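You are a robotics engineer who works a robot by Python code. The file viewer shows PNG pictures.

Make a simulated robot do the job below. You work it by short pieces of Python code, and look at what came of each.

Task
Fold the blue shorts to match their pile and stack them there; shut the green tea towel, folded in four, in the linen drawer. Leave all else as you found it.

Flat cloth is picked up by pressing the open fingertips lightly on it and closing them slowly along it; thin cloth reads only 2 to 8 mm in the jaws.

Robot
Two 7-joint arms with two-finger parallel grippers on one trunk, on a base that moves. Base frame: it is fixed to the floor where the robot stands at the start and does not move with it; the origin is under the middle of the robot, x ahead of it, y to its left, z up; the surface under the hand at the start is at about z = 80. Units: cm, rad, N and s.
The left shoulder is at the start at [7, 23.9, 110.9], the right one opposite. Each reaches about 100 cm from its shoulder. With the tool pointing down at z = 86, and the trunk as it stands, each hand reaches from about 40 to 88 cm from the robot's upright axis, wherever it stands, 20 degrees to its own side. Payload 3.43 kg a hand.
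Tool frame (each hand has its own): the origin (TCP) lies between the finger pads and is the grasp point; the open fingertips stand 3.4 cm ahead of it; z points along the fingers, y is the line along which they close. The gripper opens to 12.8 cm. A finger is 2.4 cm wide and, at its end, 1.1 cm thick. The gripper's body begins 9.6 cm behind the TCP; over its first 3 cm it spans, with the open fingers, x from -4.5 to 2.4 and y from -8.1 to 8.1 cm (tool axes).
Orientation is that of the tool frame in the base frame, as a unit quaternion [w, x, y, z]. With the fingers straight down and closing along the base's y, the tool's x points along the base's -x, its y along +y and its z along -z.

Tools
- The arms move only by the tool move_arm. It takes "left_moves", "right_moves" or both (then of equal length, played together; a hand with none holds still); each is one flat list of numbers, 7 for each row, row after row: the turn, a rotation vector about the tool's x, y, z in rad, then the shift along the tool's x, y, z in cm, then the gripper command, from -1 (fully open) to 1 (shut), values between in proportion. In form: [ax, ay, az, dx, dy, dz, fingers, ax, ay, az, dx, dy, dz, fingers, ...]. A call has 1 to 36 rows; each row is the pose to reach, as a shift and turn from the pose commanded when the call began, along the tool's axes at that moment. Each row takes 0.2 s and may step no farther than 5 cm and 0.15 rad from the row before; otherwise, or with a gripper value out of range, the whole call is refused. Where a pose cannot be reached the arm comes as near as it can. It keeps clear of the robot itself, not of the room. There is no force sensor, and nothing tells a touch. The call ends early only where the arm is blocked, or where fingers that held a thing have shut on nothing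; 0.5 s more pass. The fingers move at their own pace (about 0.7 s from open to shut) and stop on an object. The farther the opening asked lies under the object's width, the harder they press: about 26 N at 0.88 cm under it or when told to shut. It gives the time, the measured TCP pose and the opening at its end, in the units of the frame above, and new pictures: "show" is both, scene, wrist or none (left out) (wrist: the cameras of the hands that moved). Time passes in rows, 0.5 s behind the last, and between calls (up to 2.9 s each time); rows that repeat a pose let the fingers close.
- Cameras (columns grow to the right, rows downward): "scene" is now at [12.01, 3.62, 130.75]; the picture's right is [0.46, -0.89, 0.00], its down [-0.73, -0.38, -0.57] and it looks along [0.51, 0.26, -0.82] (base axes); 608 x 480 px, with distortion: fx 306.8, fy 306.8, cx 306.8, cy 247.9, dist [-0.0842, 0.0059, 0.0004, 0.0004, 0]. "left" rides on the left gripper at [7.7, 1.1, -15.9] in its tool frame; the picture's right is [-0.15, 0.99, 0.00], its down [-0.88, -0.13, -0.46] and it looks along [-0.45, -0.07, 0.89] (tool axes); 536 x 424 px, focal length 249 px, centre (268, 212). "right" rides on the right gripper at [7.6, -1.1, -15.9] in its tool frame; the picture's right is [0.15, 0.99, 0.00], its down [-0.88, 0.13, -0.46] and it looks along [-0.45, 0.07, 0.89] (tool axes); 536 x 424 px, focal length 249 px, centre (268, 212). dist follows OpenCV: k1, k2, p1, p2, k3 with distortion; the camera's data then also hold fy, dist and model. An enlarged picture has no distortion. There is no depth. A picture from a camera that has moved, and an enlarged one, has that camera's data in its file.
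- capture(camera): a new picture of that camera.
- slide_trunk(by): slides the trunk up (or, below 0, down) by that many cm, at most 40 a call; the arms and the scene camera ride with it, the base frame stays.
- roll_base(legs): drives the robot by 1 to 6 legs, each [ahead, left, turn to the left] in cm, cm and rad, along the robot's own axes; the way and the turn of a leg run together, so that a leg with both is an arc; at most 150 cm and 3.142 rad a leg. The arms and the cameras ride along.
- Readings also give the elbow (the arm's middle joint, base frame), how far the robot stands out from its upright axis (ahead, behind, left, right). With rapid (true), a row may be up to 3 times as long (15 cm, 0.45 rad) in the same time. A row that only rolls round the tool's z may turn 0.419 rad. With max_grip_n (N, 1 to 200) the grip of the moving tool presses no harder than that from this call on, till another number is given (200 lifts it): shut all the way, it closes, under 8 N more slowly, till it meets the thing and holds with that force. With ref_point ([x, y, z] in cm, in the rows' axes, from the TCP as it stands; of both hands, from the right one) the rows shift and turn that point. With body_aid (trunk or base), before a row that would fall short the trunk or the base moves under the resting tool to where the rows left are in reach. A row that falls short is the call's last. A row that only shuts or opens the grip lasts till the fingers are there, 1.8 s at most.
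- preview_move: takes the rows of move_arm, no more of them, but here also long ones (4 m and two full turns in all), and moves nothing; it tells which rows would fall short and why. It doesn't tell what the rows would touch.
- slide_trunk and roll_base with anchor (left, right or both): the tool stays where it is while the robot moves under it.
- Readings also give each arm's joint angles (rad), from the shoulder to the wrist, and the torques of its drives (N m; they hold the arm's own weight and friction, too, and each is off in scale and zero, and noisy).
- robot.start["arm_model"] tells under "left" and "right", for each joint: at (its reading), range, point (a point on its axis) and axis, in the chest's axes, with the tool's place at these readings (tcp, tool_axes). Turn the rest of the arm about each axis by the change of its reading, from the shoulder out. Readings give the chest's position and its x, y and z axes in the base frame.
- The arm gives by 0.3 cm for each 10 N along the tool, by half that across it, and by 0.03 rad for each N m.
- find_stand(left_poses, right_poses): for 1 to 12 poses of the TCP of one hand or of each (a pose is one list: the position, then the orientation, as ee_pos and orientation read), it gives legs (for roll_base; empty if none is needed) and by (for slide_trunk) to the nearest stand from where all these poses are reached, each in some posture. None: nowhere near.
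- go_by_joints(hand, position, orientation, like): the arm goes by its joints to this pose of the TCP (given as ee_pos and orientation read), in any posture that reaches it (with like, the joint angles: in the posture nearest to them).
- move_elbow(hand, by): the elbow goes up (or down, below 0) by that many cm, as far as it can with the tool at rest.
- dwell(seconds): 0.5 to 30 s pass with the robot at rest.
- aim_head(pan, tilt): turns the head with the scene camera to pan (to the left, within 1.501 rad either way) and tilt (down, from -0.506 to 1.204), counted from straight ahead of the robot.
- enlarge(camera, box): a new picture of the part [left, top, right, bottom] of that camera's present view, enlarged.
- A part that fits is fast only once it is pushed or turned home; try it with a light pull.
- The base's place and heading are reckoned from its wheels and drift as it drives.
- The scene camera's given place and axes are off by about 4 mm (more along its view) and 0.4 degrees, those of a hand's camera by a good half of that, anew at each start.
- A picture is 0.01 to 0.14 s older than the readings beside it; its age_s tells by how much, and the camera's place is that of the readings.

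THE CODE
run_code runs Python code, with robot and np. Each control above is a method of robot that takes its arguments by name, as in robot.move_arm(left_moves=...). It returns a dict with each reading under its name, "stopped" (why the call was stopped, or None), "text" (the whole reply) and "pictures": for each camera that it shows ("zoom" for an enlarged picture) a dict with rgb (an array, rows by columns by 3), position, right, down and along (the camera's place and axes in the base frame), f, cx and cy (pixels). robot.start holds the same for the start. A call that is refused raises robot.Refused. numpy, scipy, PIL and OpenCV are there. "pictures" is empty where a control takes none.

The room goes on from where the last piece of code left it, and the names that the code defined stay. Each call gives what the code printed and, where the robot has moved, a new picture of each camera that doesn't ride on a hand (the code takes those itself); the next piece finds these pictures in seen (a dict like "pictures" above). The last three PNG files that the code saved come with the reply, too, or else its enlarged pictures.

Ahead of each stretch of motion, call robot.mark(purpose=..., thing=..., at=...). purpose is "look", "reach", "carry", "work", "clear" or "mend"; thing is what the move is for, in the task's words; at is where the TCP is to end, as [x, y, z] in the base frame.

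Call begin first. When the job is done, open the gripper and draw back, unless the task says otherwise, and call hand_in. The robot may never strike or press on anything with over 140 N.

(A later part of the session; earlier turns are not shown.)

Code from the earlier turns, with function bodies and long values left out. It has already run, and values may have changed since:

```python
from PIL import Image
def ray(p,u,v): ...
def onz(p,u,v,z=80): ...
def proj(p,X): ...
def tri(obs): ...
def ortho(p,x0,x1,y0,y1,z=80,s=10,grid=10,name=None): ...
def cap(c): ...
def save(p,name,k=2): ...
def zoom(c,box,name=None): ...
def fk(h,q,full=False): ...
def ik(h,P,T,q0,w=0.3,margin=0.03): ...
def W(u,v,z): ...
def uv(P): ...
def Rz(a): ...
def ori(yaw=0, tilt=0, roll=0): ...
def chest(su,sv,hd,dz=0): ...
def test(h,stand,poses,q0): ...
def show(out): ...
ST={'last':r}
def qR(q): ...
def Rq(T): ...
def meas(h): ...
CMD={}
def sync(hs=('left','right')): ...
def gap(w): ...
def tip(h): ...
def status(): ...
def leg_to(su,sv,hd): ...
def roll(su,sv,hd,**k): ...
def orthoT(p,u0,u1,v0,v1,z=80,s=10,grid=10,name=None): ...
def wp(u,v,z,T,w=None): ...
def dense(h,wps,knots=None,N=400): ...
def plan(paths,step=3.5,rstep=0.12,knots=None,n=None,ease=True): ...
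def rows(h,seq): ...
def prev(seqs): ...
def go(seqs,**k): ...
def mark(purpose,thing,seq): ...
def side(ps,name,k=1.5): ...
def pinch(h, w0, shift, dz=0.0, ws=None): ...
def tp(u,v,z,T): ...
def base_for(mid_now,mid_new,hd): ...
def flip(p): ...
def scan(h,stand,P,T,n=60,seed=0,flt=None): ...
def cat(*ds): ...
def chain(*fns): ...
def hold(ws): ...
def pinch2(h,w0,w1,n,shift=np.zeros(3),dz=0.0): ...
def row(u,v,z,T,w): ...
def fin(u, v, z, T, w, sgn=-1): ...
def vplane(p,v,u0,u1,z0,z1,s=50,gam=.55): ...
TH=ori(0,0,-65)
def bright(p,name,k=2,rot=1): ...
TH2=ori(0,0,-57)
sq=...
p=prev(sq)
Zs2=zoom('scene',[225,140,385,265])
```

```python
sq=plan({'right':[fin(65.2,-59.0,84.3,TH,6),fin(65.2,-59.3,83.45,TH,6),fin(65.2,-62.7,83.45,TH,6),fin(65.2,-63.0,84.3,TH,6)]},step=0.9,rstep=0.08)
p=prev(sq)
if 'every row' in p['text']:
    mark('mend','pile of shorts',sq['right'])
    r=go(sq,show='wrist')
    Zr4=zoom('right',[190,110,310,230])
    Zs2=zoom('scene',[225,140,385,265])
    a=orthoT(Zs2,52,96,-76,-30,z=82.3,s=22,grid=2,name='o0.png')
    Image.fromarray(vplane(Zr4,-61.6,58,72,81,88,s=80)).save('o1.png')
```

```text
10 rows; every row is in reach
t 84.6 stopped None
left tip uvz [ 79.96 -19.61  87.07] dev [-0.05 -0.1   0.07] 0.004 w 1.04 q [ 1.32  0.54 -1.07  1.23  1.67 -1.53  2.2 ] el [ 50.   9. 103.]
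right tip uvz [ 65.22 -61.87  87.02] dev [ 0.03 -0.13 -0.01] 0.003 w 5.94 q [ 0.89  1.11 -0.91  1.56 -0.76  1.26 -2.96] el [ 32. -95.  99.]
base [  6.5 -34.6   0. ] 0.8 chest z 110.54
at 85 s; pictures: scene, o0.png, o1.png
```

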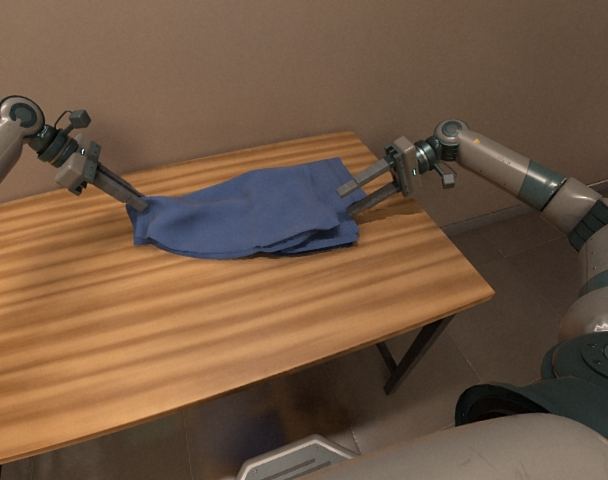

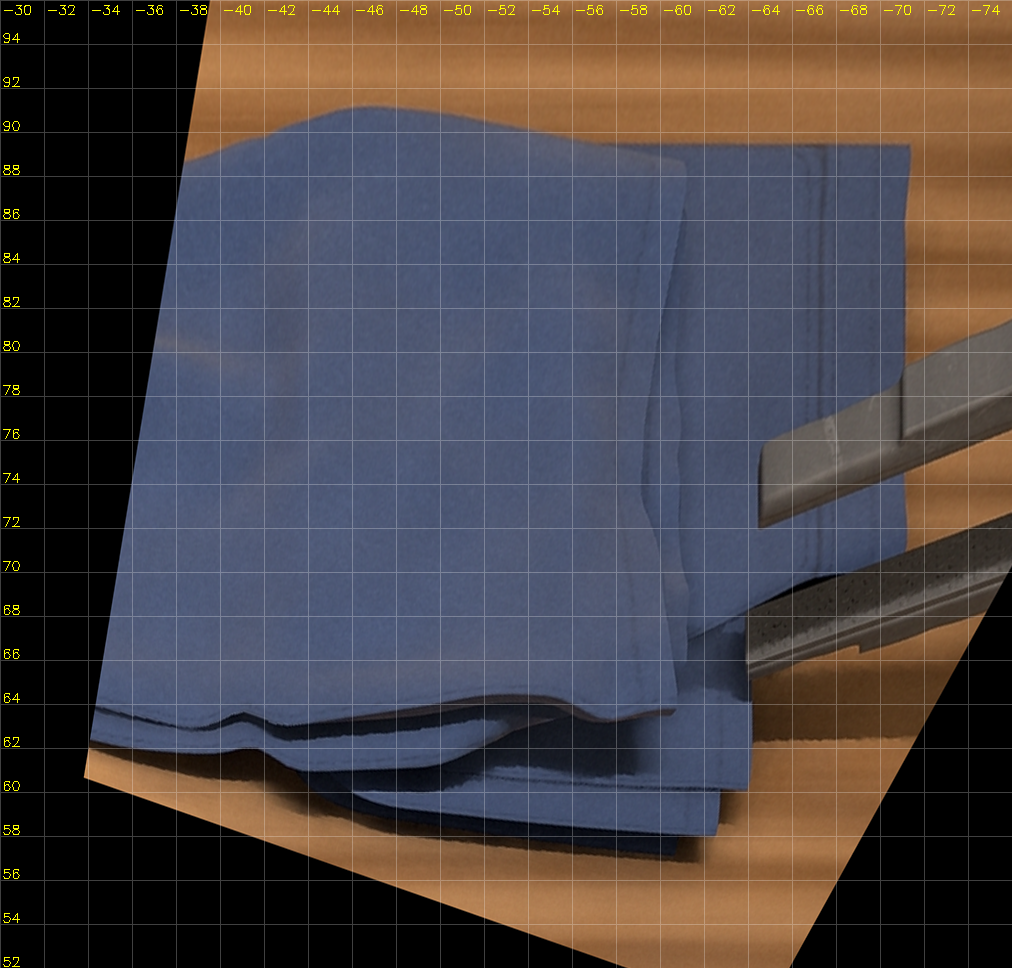

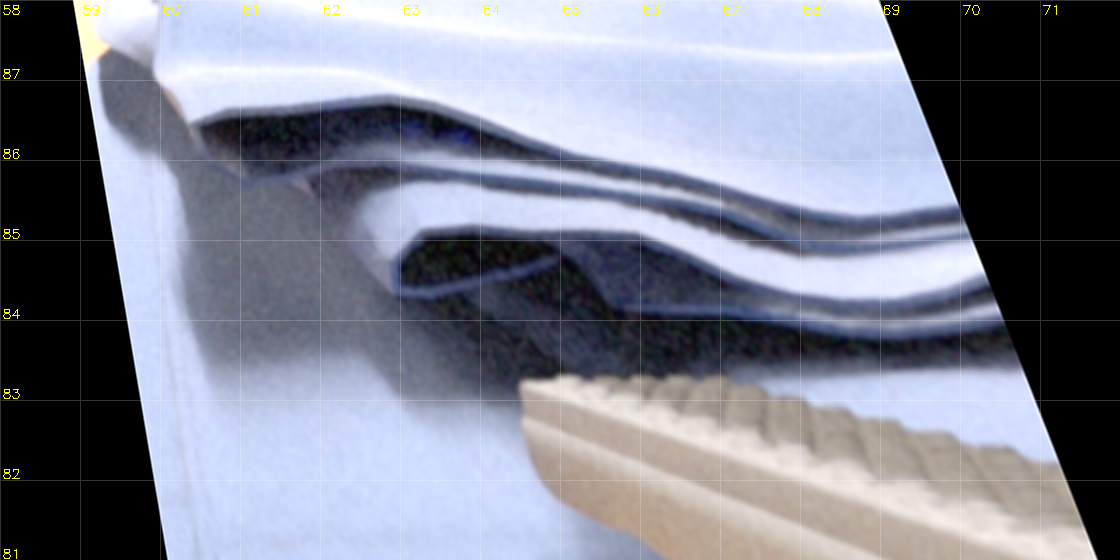

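```python
sq=plan({'right':[fin(65.2,-60.6,84.25,TH,6),fin(65.1,-58.6,84.45,TH,6),fin(64.9,-57.2,85.8,ori(0,0,-69),6)]},step=1.0,rstep=0.08)
p=prev(sq)
if 'every row' in p['text']:
    mark('mend','blue shorts',sq['right'])
    r=go(sq,show='wrist')
    bright(zoom('right',[190,110,310,230]),'z2.png')
    Zs=zoom('scene',[270,170,400,265]);Image.fromarray(Zs['rgb']).resize((1216,960),Image.LANCZOS).save('z.png')
```

```text
8 rows; every row is in reach
t 86.6 stopped None
left tip uvz [ 79.95 -19.55  87.05] dev [-0.05 -0.04  0.05] 0.004 w 1.04 q [ 1.32  0.54 -1.07  1.23  1.67 -1.53  2.2 ] el [ 50.   9. 103.]
right tip uvz [ 64.97 -56.2   88.56] dev [ 0.08 -0.07 -0.03] 0.006 w 5.94 q [ 0.87  1.06 -0.89  1.65 -0.76  1.16 -2.88] el [ 33. -94.  97.]
base [  6.5 -34.5   0. ] 0.8 chest z 110.55
at 87 s; pictures: scene, z2.png, z.png
```

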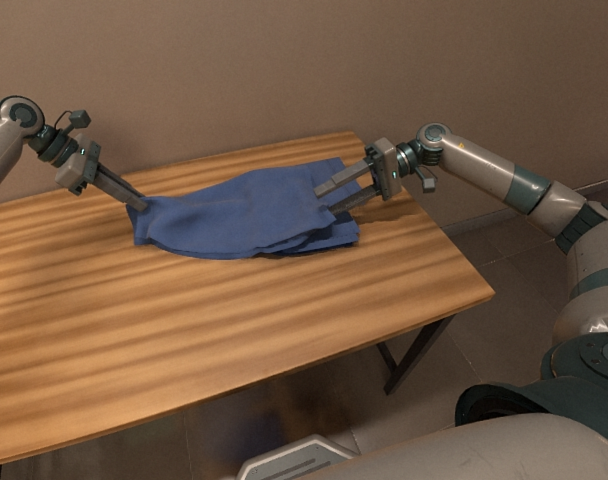

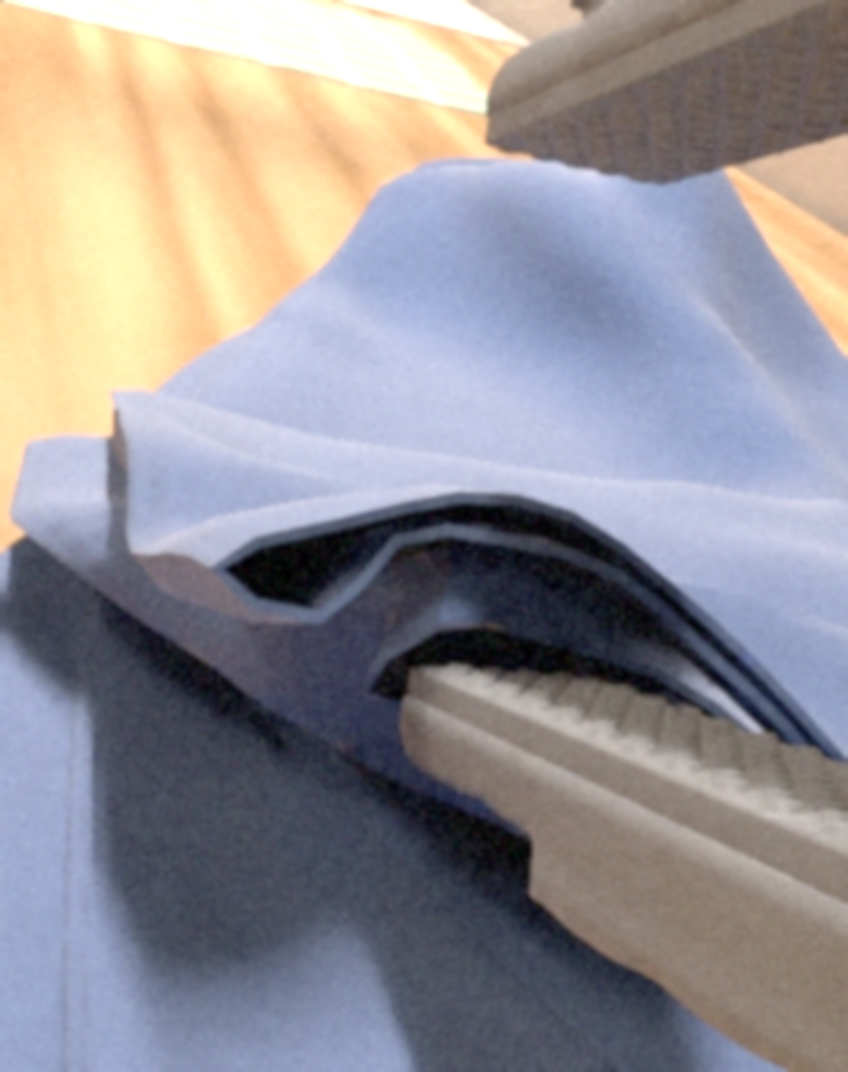

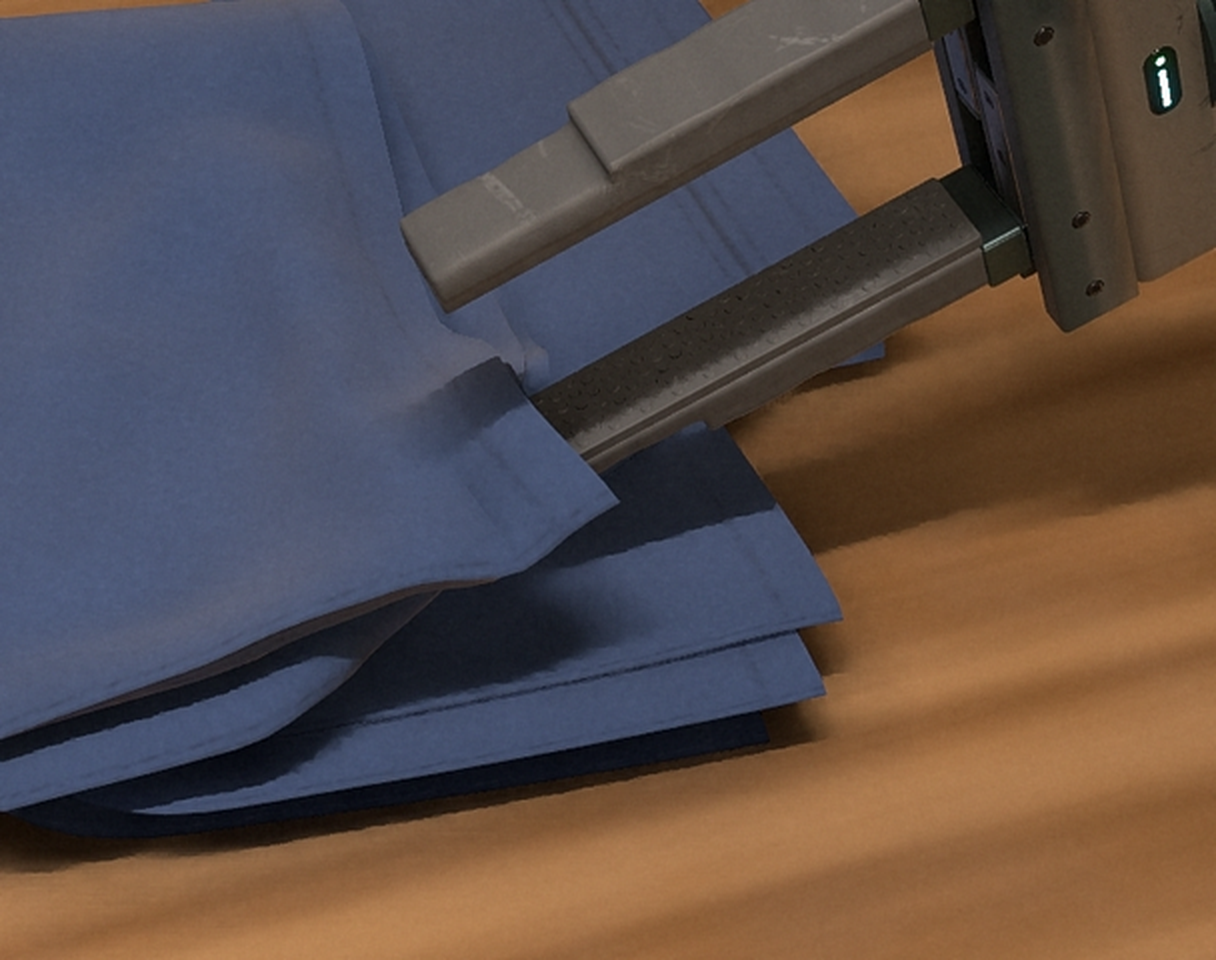

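```python
TH3=ori(0,0,-70)
sq=plan({'right':[fin(64.4,-56,87.4,TH3,6),fin(61,-55.8,87.6,TH3,6)]},step=1.1,rstep=0.08)
p=prev(sq)
if 'every row' in p['text']:
    mark('mend','blue shorts',sq['right'])
    r=go(sq,show='wrist')
    bright(zoom('right',[170,100,320,250]),'z2.png')
    Zs=zoom('scene',[260,170,390,265]);Image.fromarray(Zs['rgb']).resize((1216,960),Image.LANCZOS).save('z.png')
```

```text
7 rows; every row is in reach
t 88.5 stopped None
left tip uvz [ 79.94 -19.55  87.05] dev [-0.06 -0.04  0.05] 0.004 w 1.04 q [ 1.32  0.54 -1.07  1.23  1.67 -1.53  2.2 ] el [ 50.   9. 103.]
right tip uvz [ 61.03 -54.87  90.44] dev [ 0.04 -0.09  0.03] 0.005 w 5.94 q [ 0.84  1.14 -0.88  1.81 -0.72  1.06 -2.85] el [ 31. -96.  98.]
base [  6.5 -34.5   0. ] 0.8 chest z 110.55
at 89 s; pictures: scene, z2.png, z.png
```

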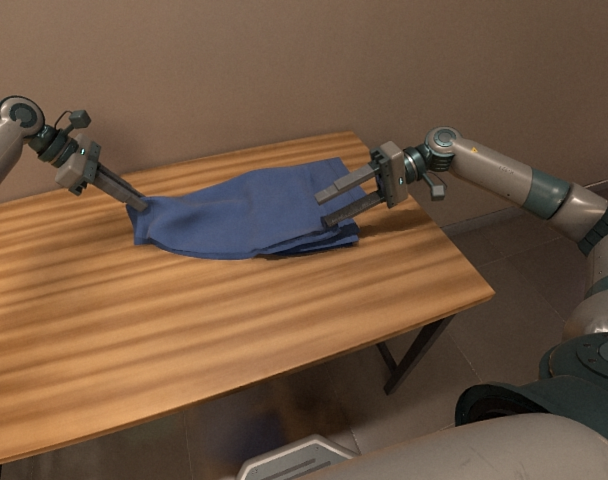

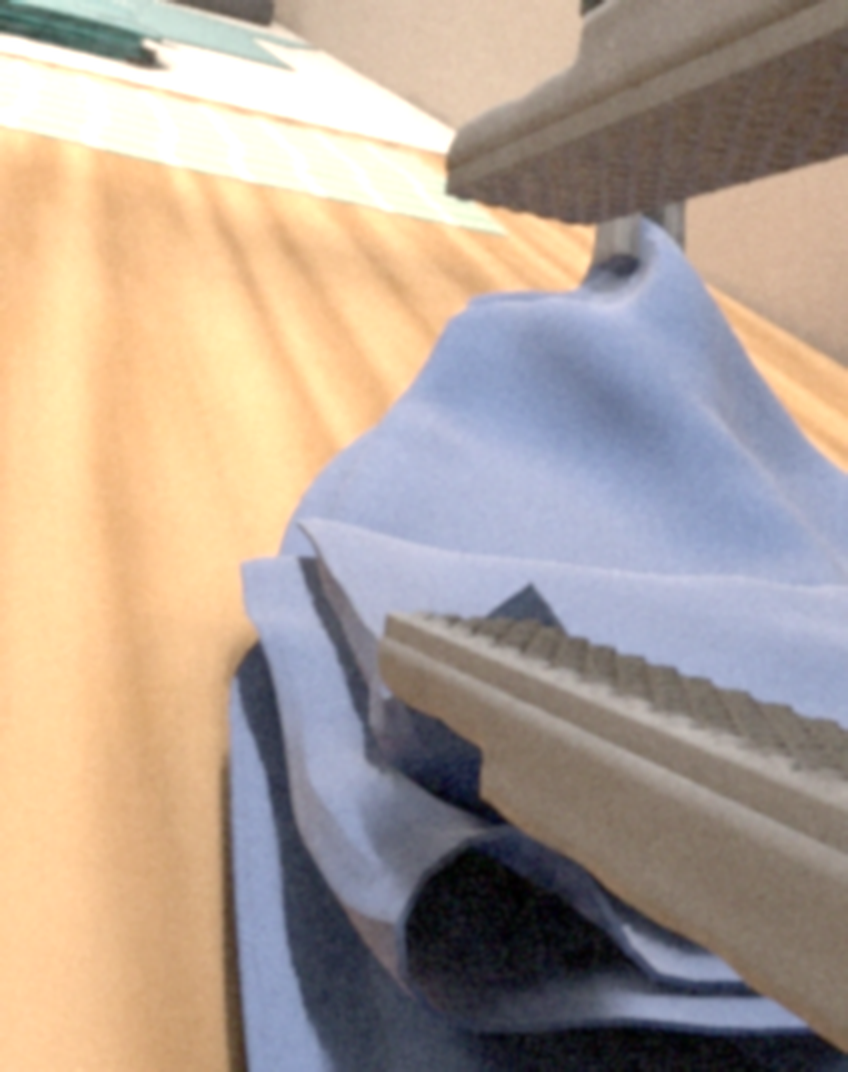

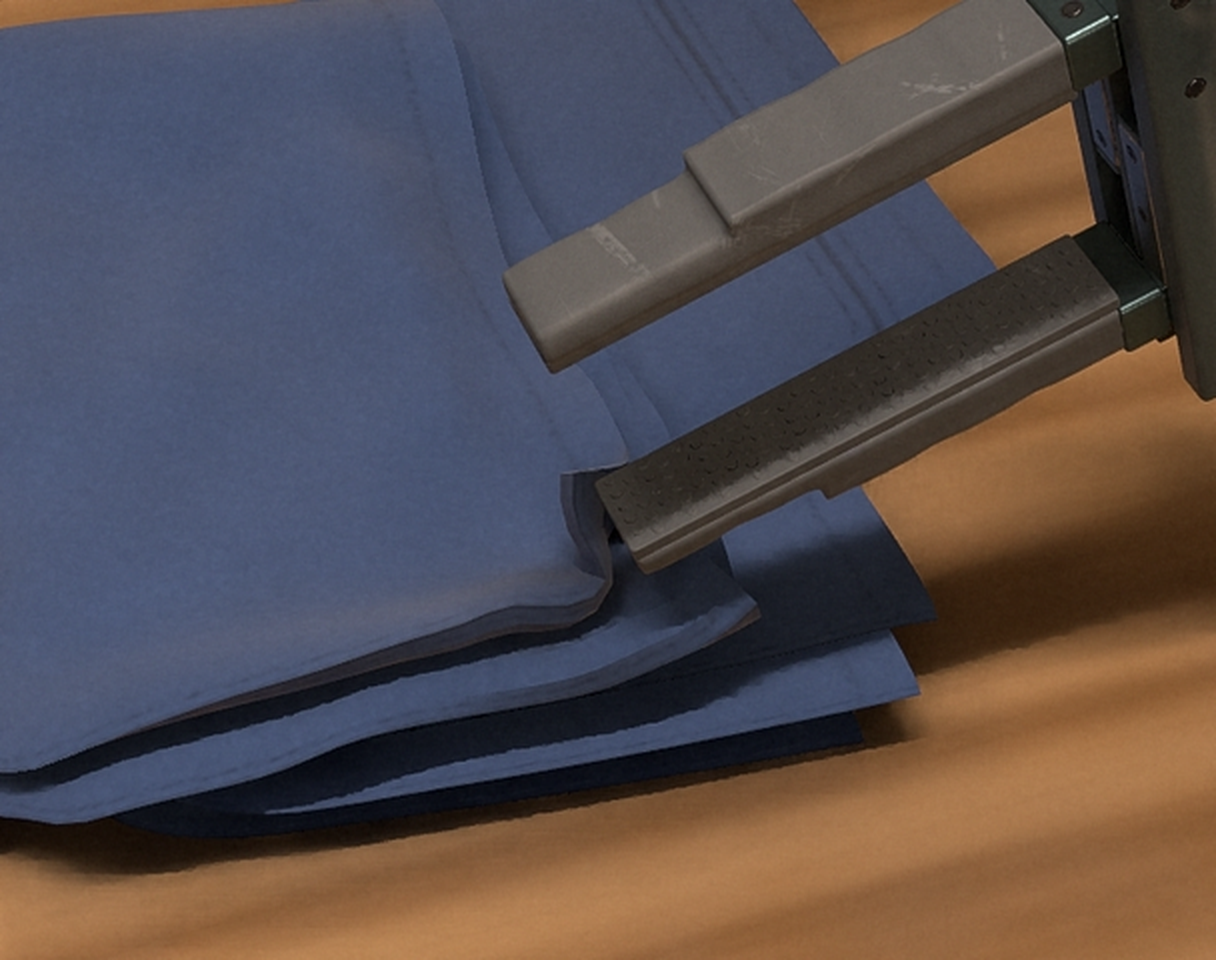

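```python
sq=plan({'right':[fin(59,-59,87.3,TH3,6),fin(57.5,-64,89.5,ori(0,4,-55),6),wp(57,-67,97,ori(0,12,-25),6)]},step=2.6,rstep=0.13)
p=prev(sq)
if 'every row' in p['text']:
    mark('clear','blue shorts',sq['right'])
    r=go(sq,show='wrist')
    Rc=r['pictures']['right'];save(flip(Rc),'w.png')
    Zs=zoom('scene',[130,130,390,290]);Image.fromarray(Zs['rgb']).resize((1216,960),Image.LANCZOS).save('z.png')
    Zs2=zoom('scene',[225,140,385,265])
    a=orthoT(Zs2,52,96,-76,-30,z=83.5,s=15,grid=2);b=orthoT(Rc,52,96,-76,-30,z=83.5,s=15,grid=2)
    Image.fromarray(np.hstack([a,b])).save('o0.png')
```

```text
10 rows; every row is in reach
t 91.1 stopped None
left tip uvz [ 79.95 -19.55  87.05] dev [-0.05 -0.04  0.05] 0.004 w 1.04 q [ 1.33  0.53 -1.07  1.23  1.67 -1.53  2.2 ] el [ 50.   9. 103.]
right tip uvz [ 57.08 -67.1   97.01] dev [ 0.07 -0.09  0.01] 0.002 w 5.94 q [ 1.25  1.31 -0.87  2.12 -1.28  1.49 -2.35] el [ 28. -99. 108.]
base [  6.5 -34.5   0. ] 0.8 chest z 110.48
at 91 s; pictures: scene, w.png, z.png, o0.png
```

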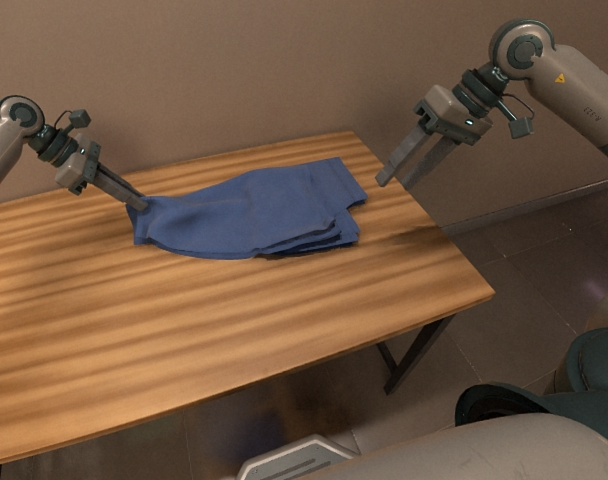

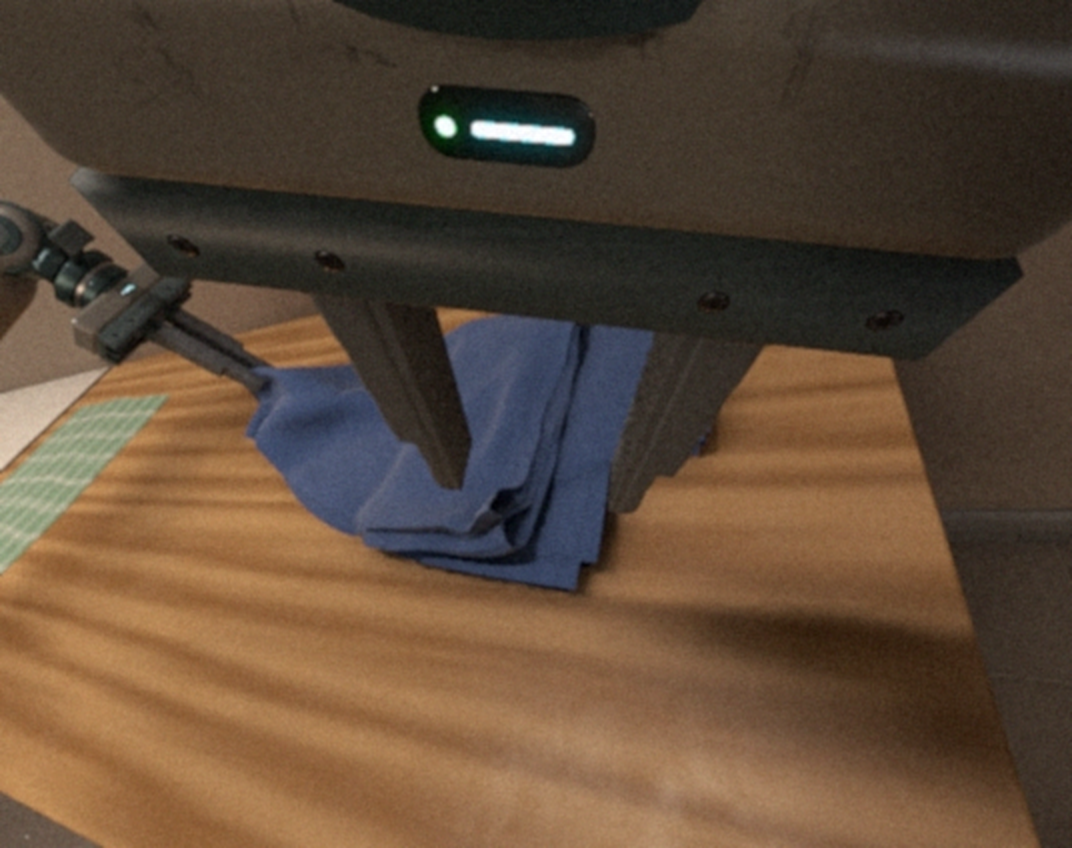

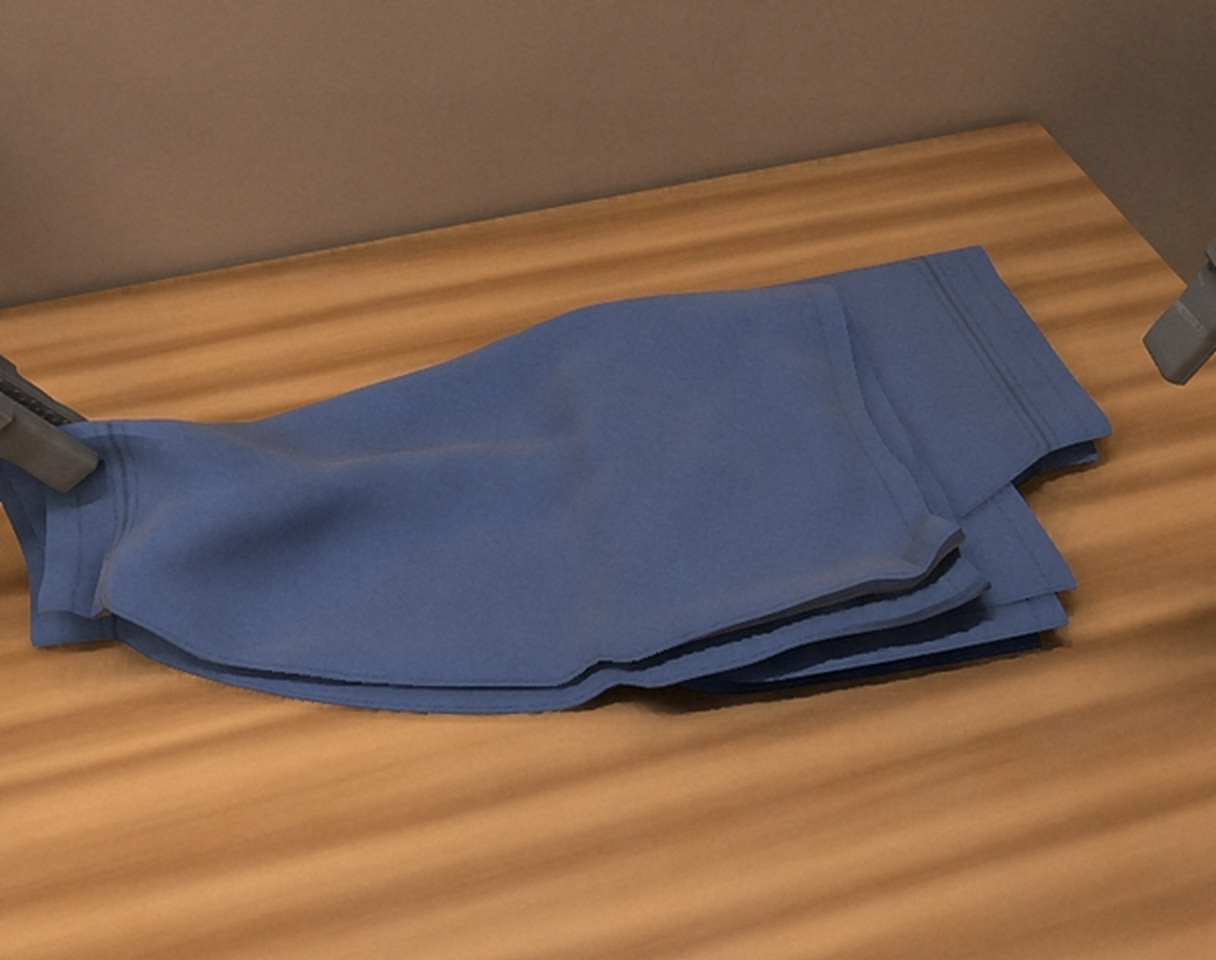

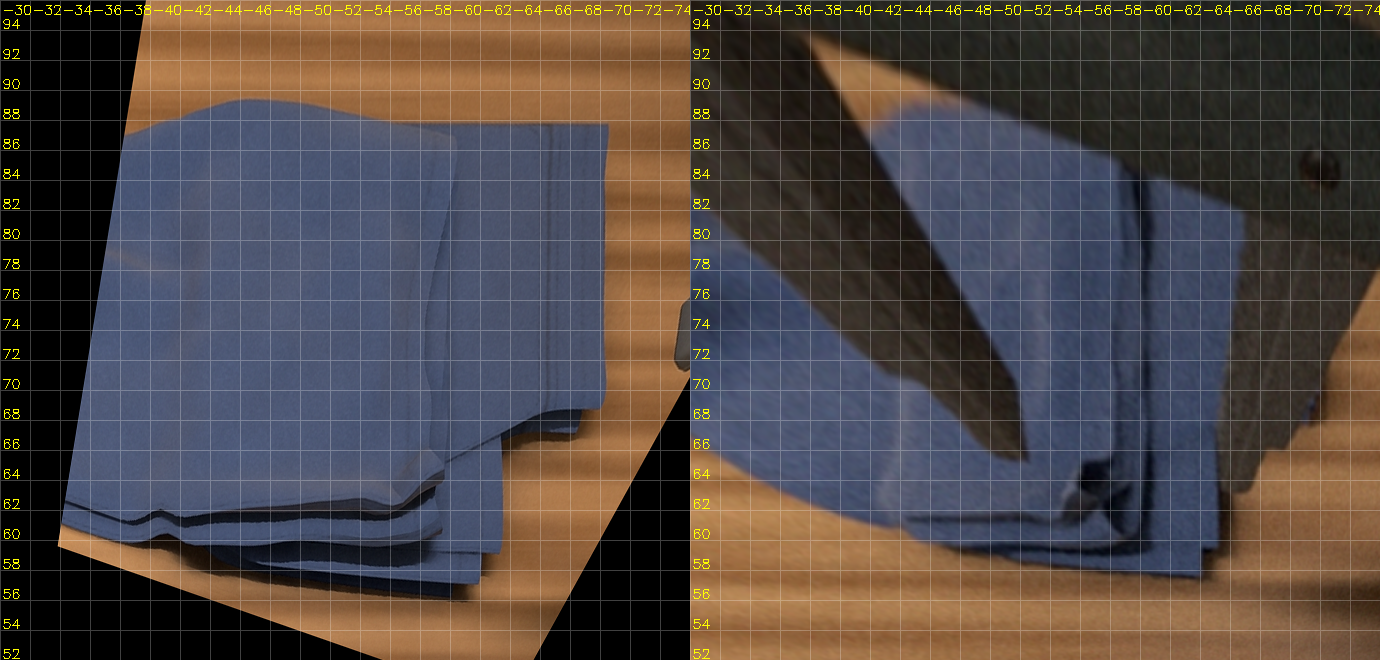

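```python
for yw in (90,-90):
    TY=ori(yw,0)
    sq=plan({'left':[wp(80,-24,90.5,ori(90,-30)),wp(80,-30.5,96,ori(90,-28))],'right':[wp(66,-61,94,ori(yw*0.55,0,-8),10),wp(74.3,-55,85.5,TY,12.8)]},step=3.2,rstep=0.14)
    p=prev(sq)
    show(test('right',(6.5,-34.5,0.8,0),[s[:2] for s in sq['right']][2::3]+[sq['right'][-1][:2]],ST['last']['right_joint angles']))
```

```text
14 rows; right hand would fall short: row 8, 9, 10, 11, 12, 13, 14 (row 8: joint 6, 7 at its end (1 is at the shoulder); short by 1.1 cm and 0.07 rad; another posture of the arm reaches the last pose; with body_aid the robot looks for a place from which the rows are in reach)
[ 1.33  1.1  -0.94  1.96 -1.33  1.68 -2.56] 0.0 0.0 [ 35. -95. 108.]
[ 1.41  0.88 -1.04  1.78 -1.41  1.87 -2.87] 0.0 0.0 [ 43. -89. 108.]
[ 1.4   0.7  -1.07  1.78 -1.55  1.98 -2.97] 3.76 0.137 [ 48. -84. 107.]
[ 2.22  0.43 -2.54  2.   -1.58  0.77 -2.97] 6.49 0.37 [ 47. -74. 133.]
[ 2.16  0.39 -2.54  1.99 -1.74  0.73 -2.97] 6.91 0.397 [ 49. -73. 131.]
14 rows; every row is in reach
[ 1.33  1.16 -0.94  2.08 -1.42  1.59 -1.96] 0.0 0.0 [ 33. -97. 108.]
[ 1.41  0.97 -1.04  1.99 -1.54  1.74 -1.51] 0.0 0.0 [ 40. -92. 108.]
[ 1.44  0.8  -1.13  1.82 -1.62  1.82 -1.13] 0.0 0.0 [ 46. -87. 108.]
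[ 1.4   0.64 -1.2   1.6  -1.72  1.82 -0.8 ] 0.0 0.0 [ 50. -81. 106.]
[ 1.39  0.57 -1.22  1.49 -1.75  1.81 -0.68] 0.0 0.0 [ 51. -78. 105.]
at 91 s; pictures: scene
```

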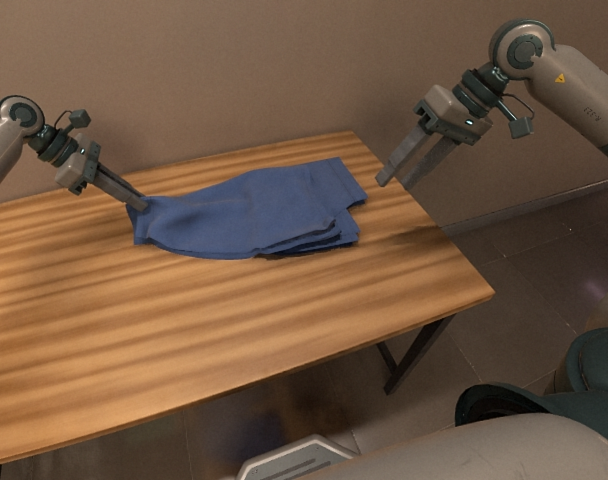

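```python
TY=ori(-90,0)
a,b=chain(lambda:plan({'left':[wp(80,-24,90.5,ori(90,-30)),wp(80,-30.5,96,ori(90,-28))],'right':[wp(66,-61,94,ori(-50,0,-8),10),wp(74.3,-55,85,TY,12.8)]},step=3.2,rstep=0.14),
 lambda:plan({'left':[wp(80,-30.5,96,ori(90,-28))],'right':[wp(74.3,-55,83.1,TY,12.8)]},step=1.0))
sq=cat(a,b)
mark('reach','blue shorts',sq['right'])
r=go(sq,show='wrist')
Rc=r['pictures']['right'];side([flip(r['pictures']['left']),flip(Rc)],'w.png')
Zs=zoom('scene',[170,120,400,280]);Image.fromarray(Zs['rgb']).resize((1216,960),Image.LANCZOS).save('z.png')
print(r['right_joint torques'])
```

```text
t 95.5 stopped None
left tip uvz [ 79.97 -30.57  95.93] dev [-0.04 -0.06 -0.07] 0.004 w 1.04 q [ 1.48  0.33 -1.08  1.18  1.64 -1.6   2.4 ] el [ 54.   1. 108.]
right tip uvz [ 74.39 -55.04  83.71] dev [ 0.07 -0.02  0.61] 0.008 w 12.64 q [ 1.42  0.6  -1.31  1.53 -1.71  1.74 -0.66] el [ 51. -79. 106.]
base [  6.5 -34.5   0. ] 0.8 chest z 110.45
[20.17, 0.73, 4.19, 2.56, -0.2, -0.49, 0.0]
at 96 s; pictures: scene, w.png, z.png
```

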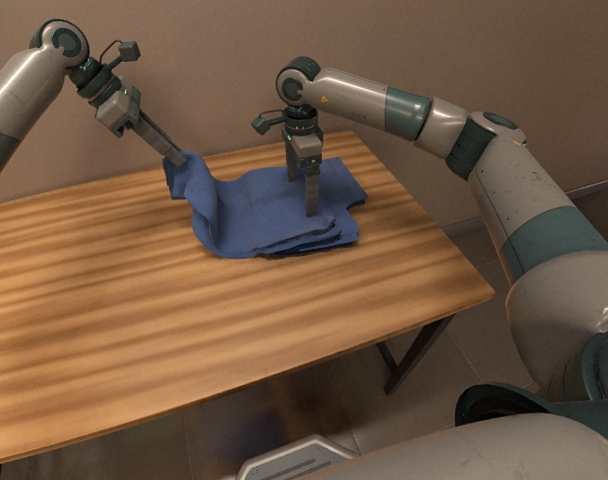

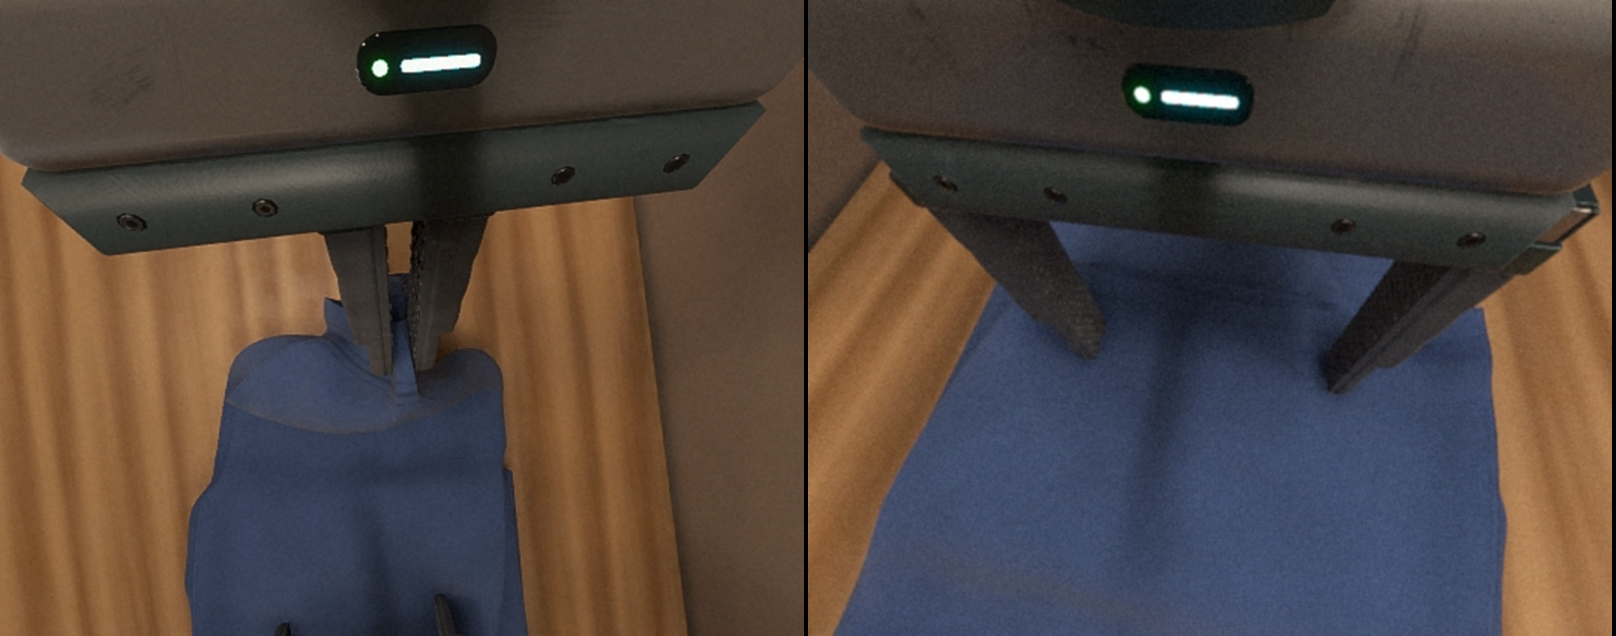

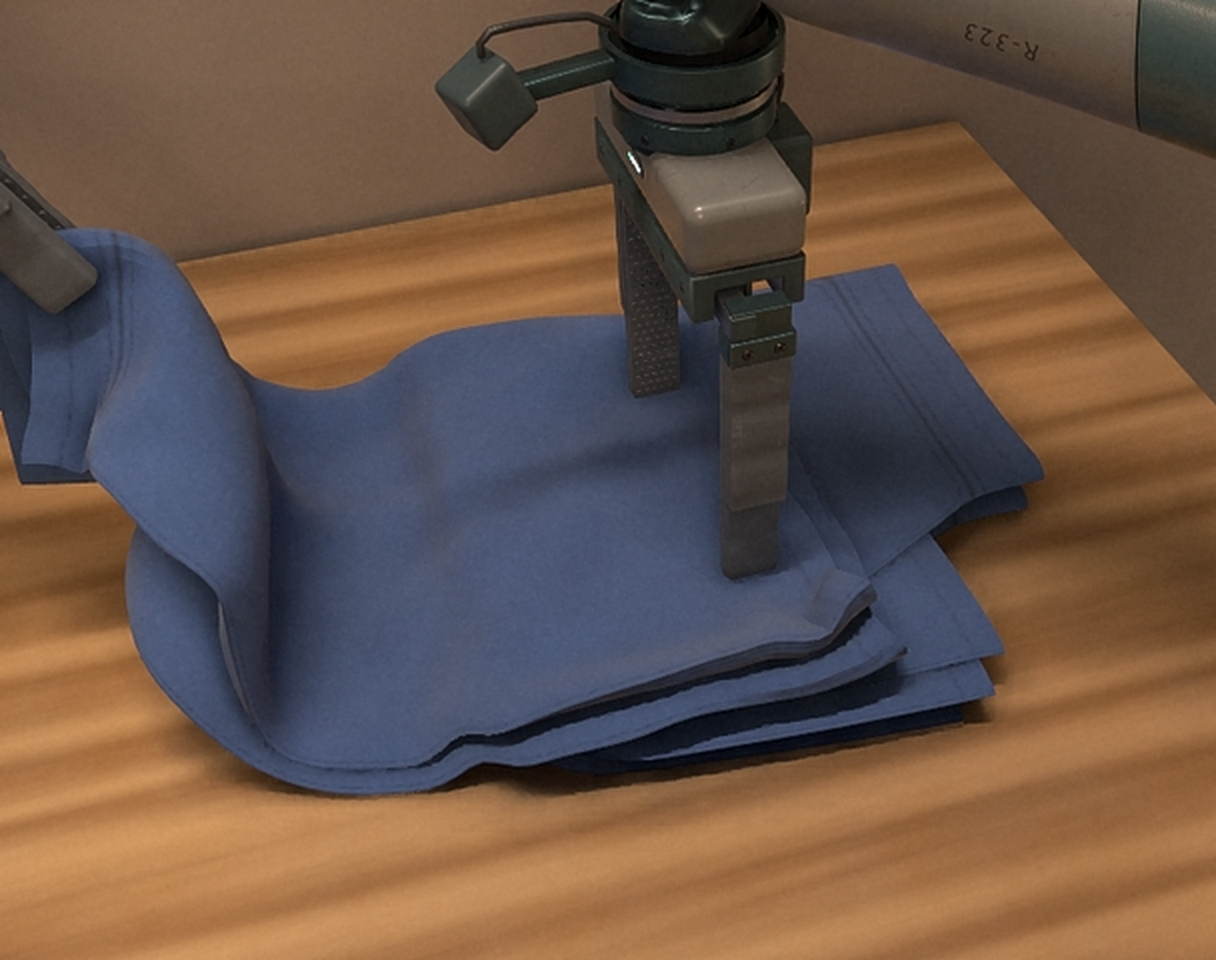

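```python
sq=plan({'left':[wp(80,-31,96.3,ori(90,-28)),wp(80,-35.5,98,ori(90,-26))],'right':[wp(74.3,-55.1,83.42,TY,12.8),wp(74.3,-58.7,83.42,TY,12.8)]},step=0.9,knots=[0,0.2,1])
mark('work','blue shorts',sq['right'])
r=go(sq,show='wrist')
Zs=zoom('scene',[170,120,400,280]);Image.fromarray(Zs['rgb']).resize((1216,960),Image.LANCZOS).save('z.png')
Zs2=zoom('scene',[225,140,385,265])
a=orthoT(Zs2,52,96,-76,-30,z=82.3,s=22,grid=2,name='o0.png')
```

```text
t 97.7 stopped None
left tip uvz [ 79.99 -35.48  98.  ] dev [-0.01  0.03 -0.01] 0.004 w 1.04 q [ 1.54  0.23 -1.12  1.11  1.64 -1.61  2.44] el [ 55.  -3. 111.]
right tip uvz [ 74.39 -58.45  83.78] dev [0.07 0.24 0.36] 0.009 w 12.64 q [ 1.42  0.66 -1.31  1.54 -1.7   1.73 -0.72] el [ 50. -82. 106.]
base [  6.5 -34.5   0. ] 0.8 chest z 110.54
at 98 s; pictures: scene, z.png, o0.png
```

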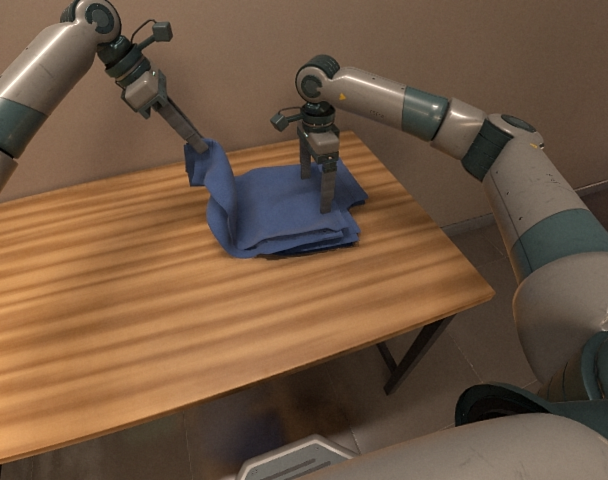

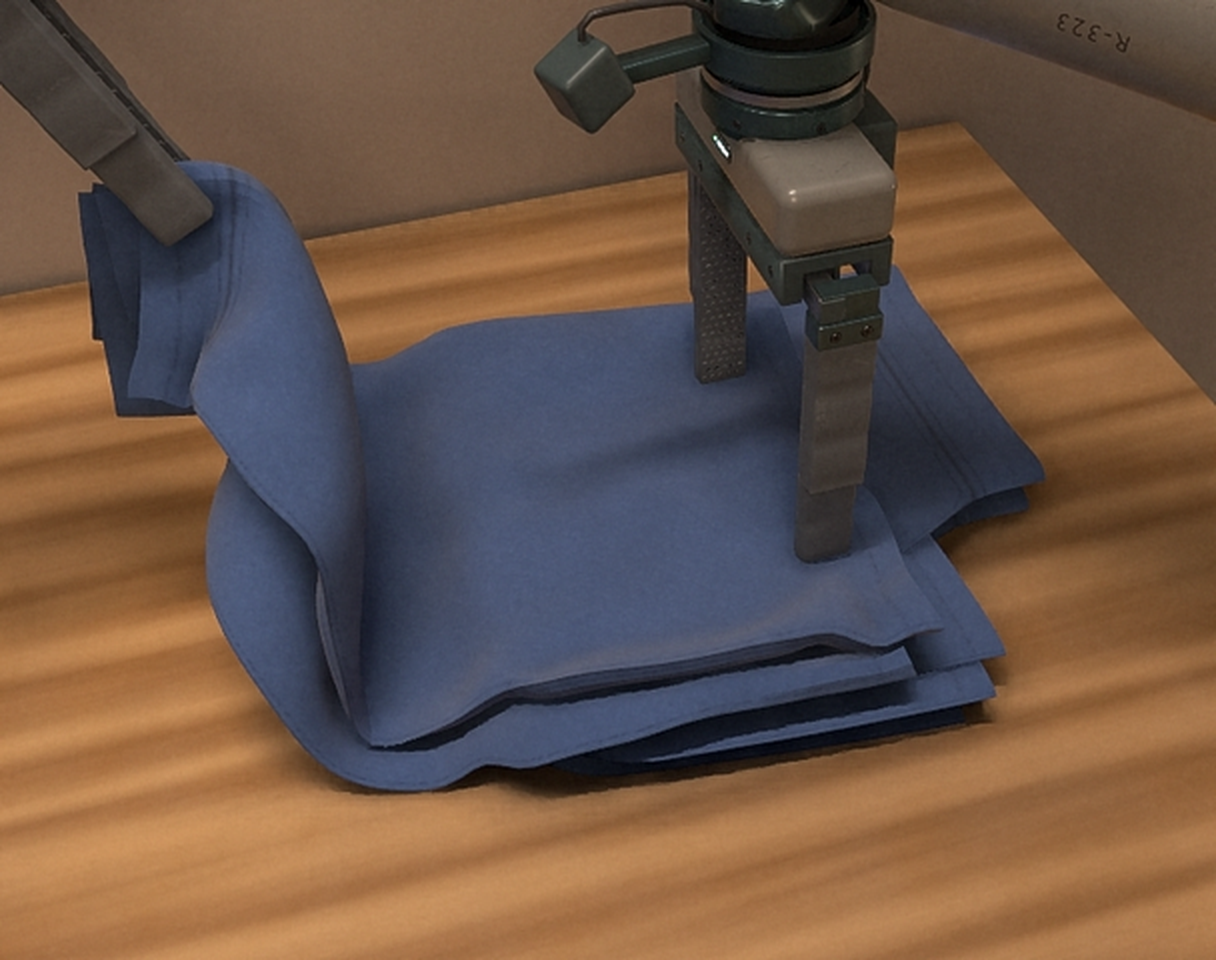

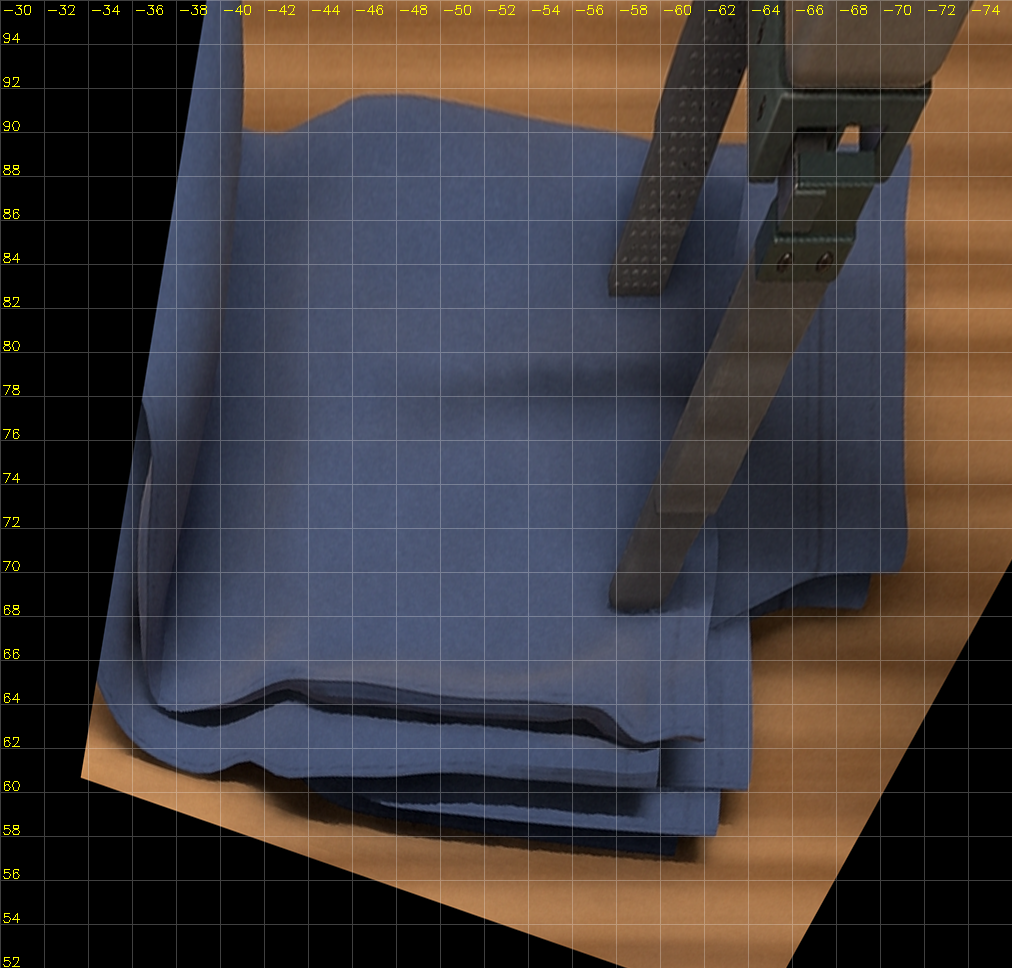

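```python
S=cap('scene')
print('leg foot',uv(onz(S,385,392,0)).round(1),uv(onz(S,392,391,0)).round(1))
ql=ST['last']['left_joint angles']
for stand in [(6,-68,0,0),(6,-78,0,0),(6,-78,-10,0),(6,-72,-15,0)]:
    for tl,yw in [(30,90),(45,85),(60,80)]:
        o=test('left',stand,[tp(80,-35.5,98,ori(90,-26)),tp(80,-43,104,ori(90,tl*0.2)),tp(80,-53,97,ori(yw,tl*0.75)),tp(80,-62.5,89,ori(yw,tl))],ql)
        print(stand,tl,yw,end=' ');show(o[-1:]);print('   mid err',[round(x[1],1) for x in o])
```

```text
leg foot [ 42.8 -79.2   0. ] [ 42.1 -82.1   0. ]
(6, -68, 0, 0) 30 90 [ 1.61 -0.15 -1.64  0.66  1.28 -1.93  2.31] 0.0 0.0 [ 54. -54. 113.]
   mid err [np.float64(0.0), np.float64(0.0), np.float64(0.0), np.float64(0.0)]
(6, -68, 0, 0) 45 85 [ 1.6  -0.3  -1.87  0.52  1.24 -1.95  2.2 ] 0.01 0.0 [ 53. -60. 111.]
   mid err [np.float64(0.0), np.float64(0.0), np.float64(0.0), np.float64(0.0)]
(6, -68, 0, 0) 60 80 [ 1.56 -0.37 -2.06  0.52  1.16 -1.98  2.16] 0.29 0.009 [ 51. -63. 109.]
   mid err [np.float64(0.0), np.float64(0.0), np.float64(0.0), np.float64(0.3)]
(6, -78, 0, 0) 30 90 [ 1.6   0.11 -1.6   0.97  1.25 -1.95  2.36] 0.0 0.0 [ 55. -53. 112.]
   mid err [np.float64(0.0), np.float64(0.0), np.float64(0.0), np.float64(0.0)]
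(6, -78, 0, 0) 45 85 [ 1.63  0.01 -1.82  0.94  1.22 -1.98  2.32] 0.0 0.0 [ 55. -57. 113.]
   mid err [np.float64(0.0), np.float64(0.0), np.float64(0.0), np.float64(0.0)]
(6, -78, 0, 0) 60 80 [ 1.65 -0.1  -2.07  0.95  1.22 -1.98  2.33] 0.0 0.0 [ 55. -61. 113.]
   mid err [np.float64(0.0), np.float64(0.0), np.float64(0.0), np.float64(0.0)]
(6, -78, -10, 0) 30 90 [ 1.64  0.4  -1.67  1.22  1.36 -1.96  2.51] 0.0 0.0 [ 59. -50. 114.]
   mid err [np.float64(0.0), np.float64(0.0), np.float64(0.0), np.float64(0.0)]
(6, -78, -10, 0) 45 85 [ 1.7   0.27 -1.92  1.2   1.35 -1.98  2.5 ] 0.0 0.0 [ 59. -55. 115.]
   mid err [np.float64(0.0), np.float64(0.0), np.float64(0.0), np.float64(0.0)]
(6, -78, -10, 0) 60 80 [ 1.73  0.15 -2.17  1.2   1.35 -1.98  2.5 ] 0.0 0.0 [ 59. -60. 116.]
   mid err [np.float64(0.0), np.float64(0.0), np.float64(0.0), np.float64(0.0)]
(6, -72, -15, 0) 30 90 [ 1.66  0.4  -1.72  1.23  1.43 -1.96  2.61] 0.0 0.0 [ 61. -48. 114.]
   mid err [np.float64(0.0), np.float64(0.0), np.float64(0.0), np.float64(0.0)]
(6, -72, -15, 0) 45 85 [ 1.72  0.27 -1.97  1.18  1.44 -1.98  2.56] 0.0 0.0 [ 61. -54. 116.]
   mid err [np.float64(0.0), np.float64(0.0), np.float64(0.0), np.float64(0.0)]
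(6, -72, -15, 0) 60 80 [ 1.75  0.12 -2.22  1.16  1.45 -1.98  2.55] 0.0 0.0 [ 60. -59. 117.]
   mid err [np.float64(0.0), np.float64(0.0), np.float64(0.0), np.float64(0.0)]
at 98 s; pictures: none, as the robot has not moved
```

```python
sq=plan({'right':[wp(73.5,-59.5,88,ori(-85,0),11),wp(60,-64,98,ori(-15,12),5)]},step=3.6,rstep=0.14)
p=prev(sq)
if 'every row' in p['text']:
    mark('clear','blue shorts',sq['right'])
    r=go(sq)
    Zs2=zoom('scene',[225,140,385,265])
    a=orthoT(Zs2,52,96,-76,-30,z=83.6,s=22,grid=2,name='o0.png')
    robot.mark(purpose='work',thing='blue shorts',at=CMD['left'][0].round(1).tolist())
    r=roll(5,-72,-14,anchor='left')
    print(r['text'][:200])
```

```text
12 rows; every row is in reach
t 100.8 stopped None
left tip uvz [ 80.05 -35.63  97.94] dev [ 0.05 -0.13 -0.06] 0.003 w 1.04 q [ 1.54  0.23 -1.11  1.11  1.63 -1.61  2.44] el [ 55.  -3. 111.]
right tip uvz [ 60.04 -64.09  97.95] dev [ 0.04 -0.07 -0.06] 0.006 w 4.93 q [ 1.75  0.99 -1.36  2.15 -1.51  1.79 -1.71] el [ 40. -92. 116.]
base [  6.5 -34.5   0. ] 0.8 chest z 110.52
t 108.8 stopped None
left tip uvz [ 80.18 -34.55  97.93] dev [0. 0. 0.] 0.0 w 1.04 q [ 1.44  1.08 -0.95  1.12  1.74 -1.86  1.94] el [ 49. -20. 110.]
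right tip uvz [  49.24 -113.14   98.  ] dev [0. 0. 0.] 0.0 w 4.93 q [ 1.74  0.99 -1.37  2.15 -1.51  1.78 -1.71] el [  23. -135.  116.]
base [  4.6 -70.7   0. ] -14.0 chest z 110.74
clock: 108.8
left_ee_pos: [85.56, -14.19, 100.99]
left_orientation: [0.139, 0.763, -0.607, 0.175]
left_grip_width: 1.04
left_joint angles: [1.442, 1.079, -0.953, 1.119, 1.737, -1.857, 1.936]
left_join
at 109 s; pictures: scene, o0.png
```

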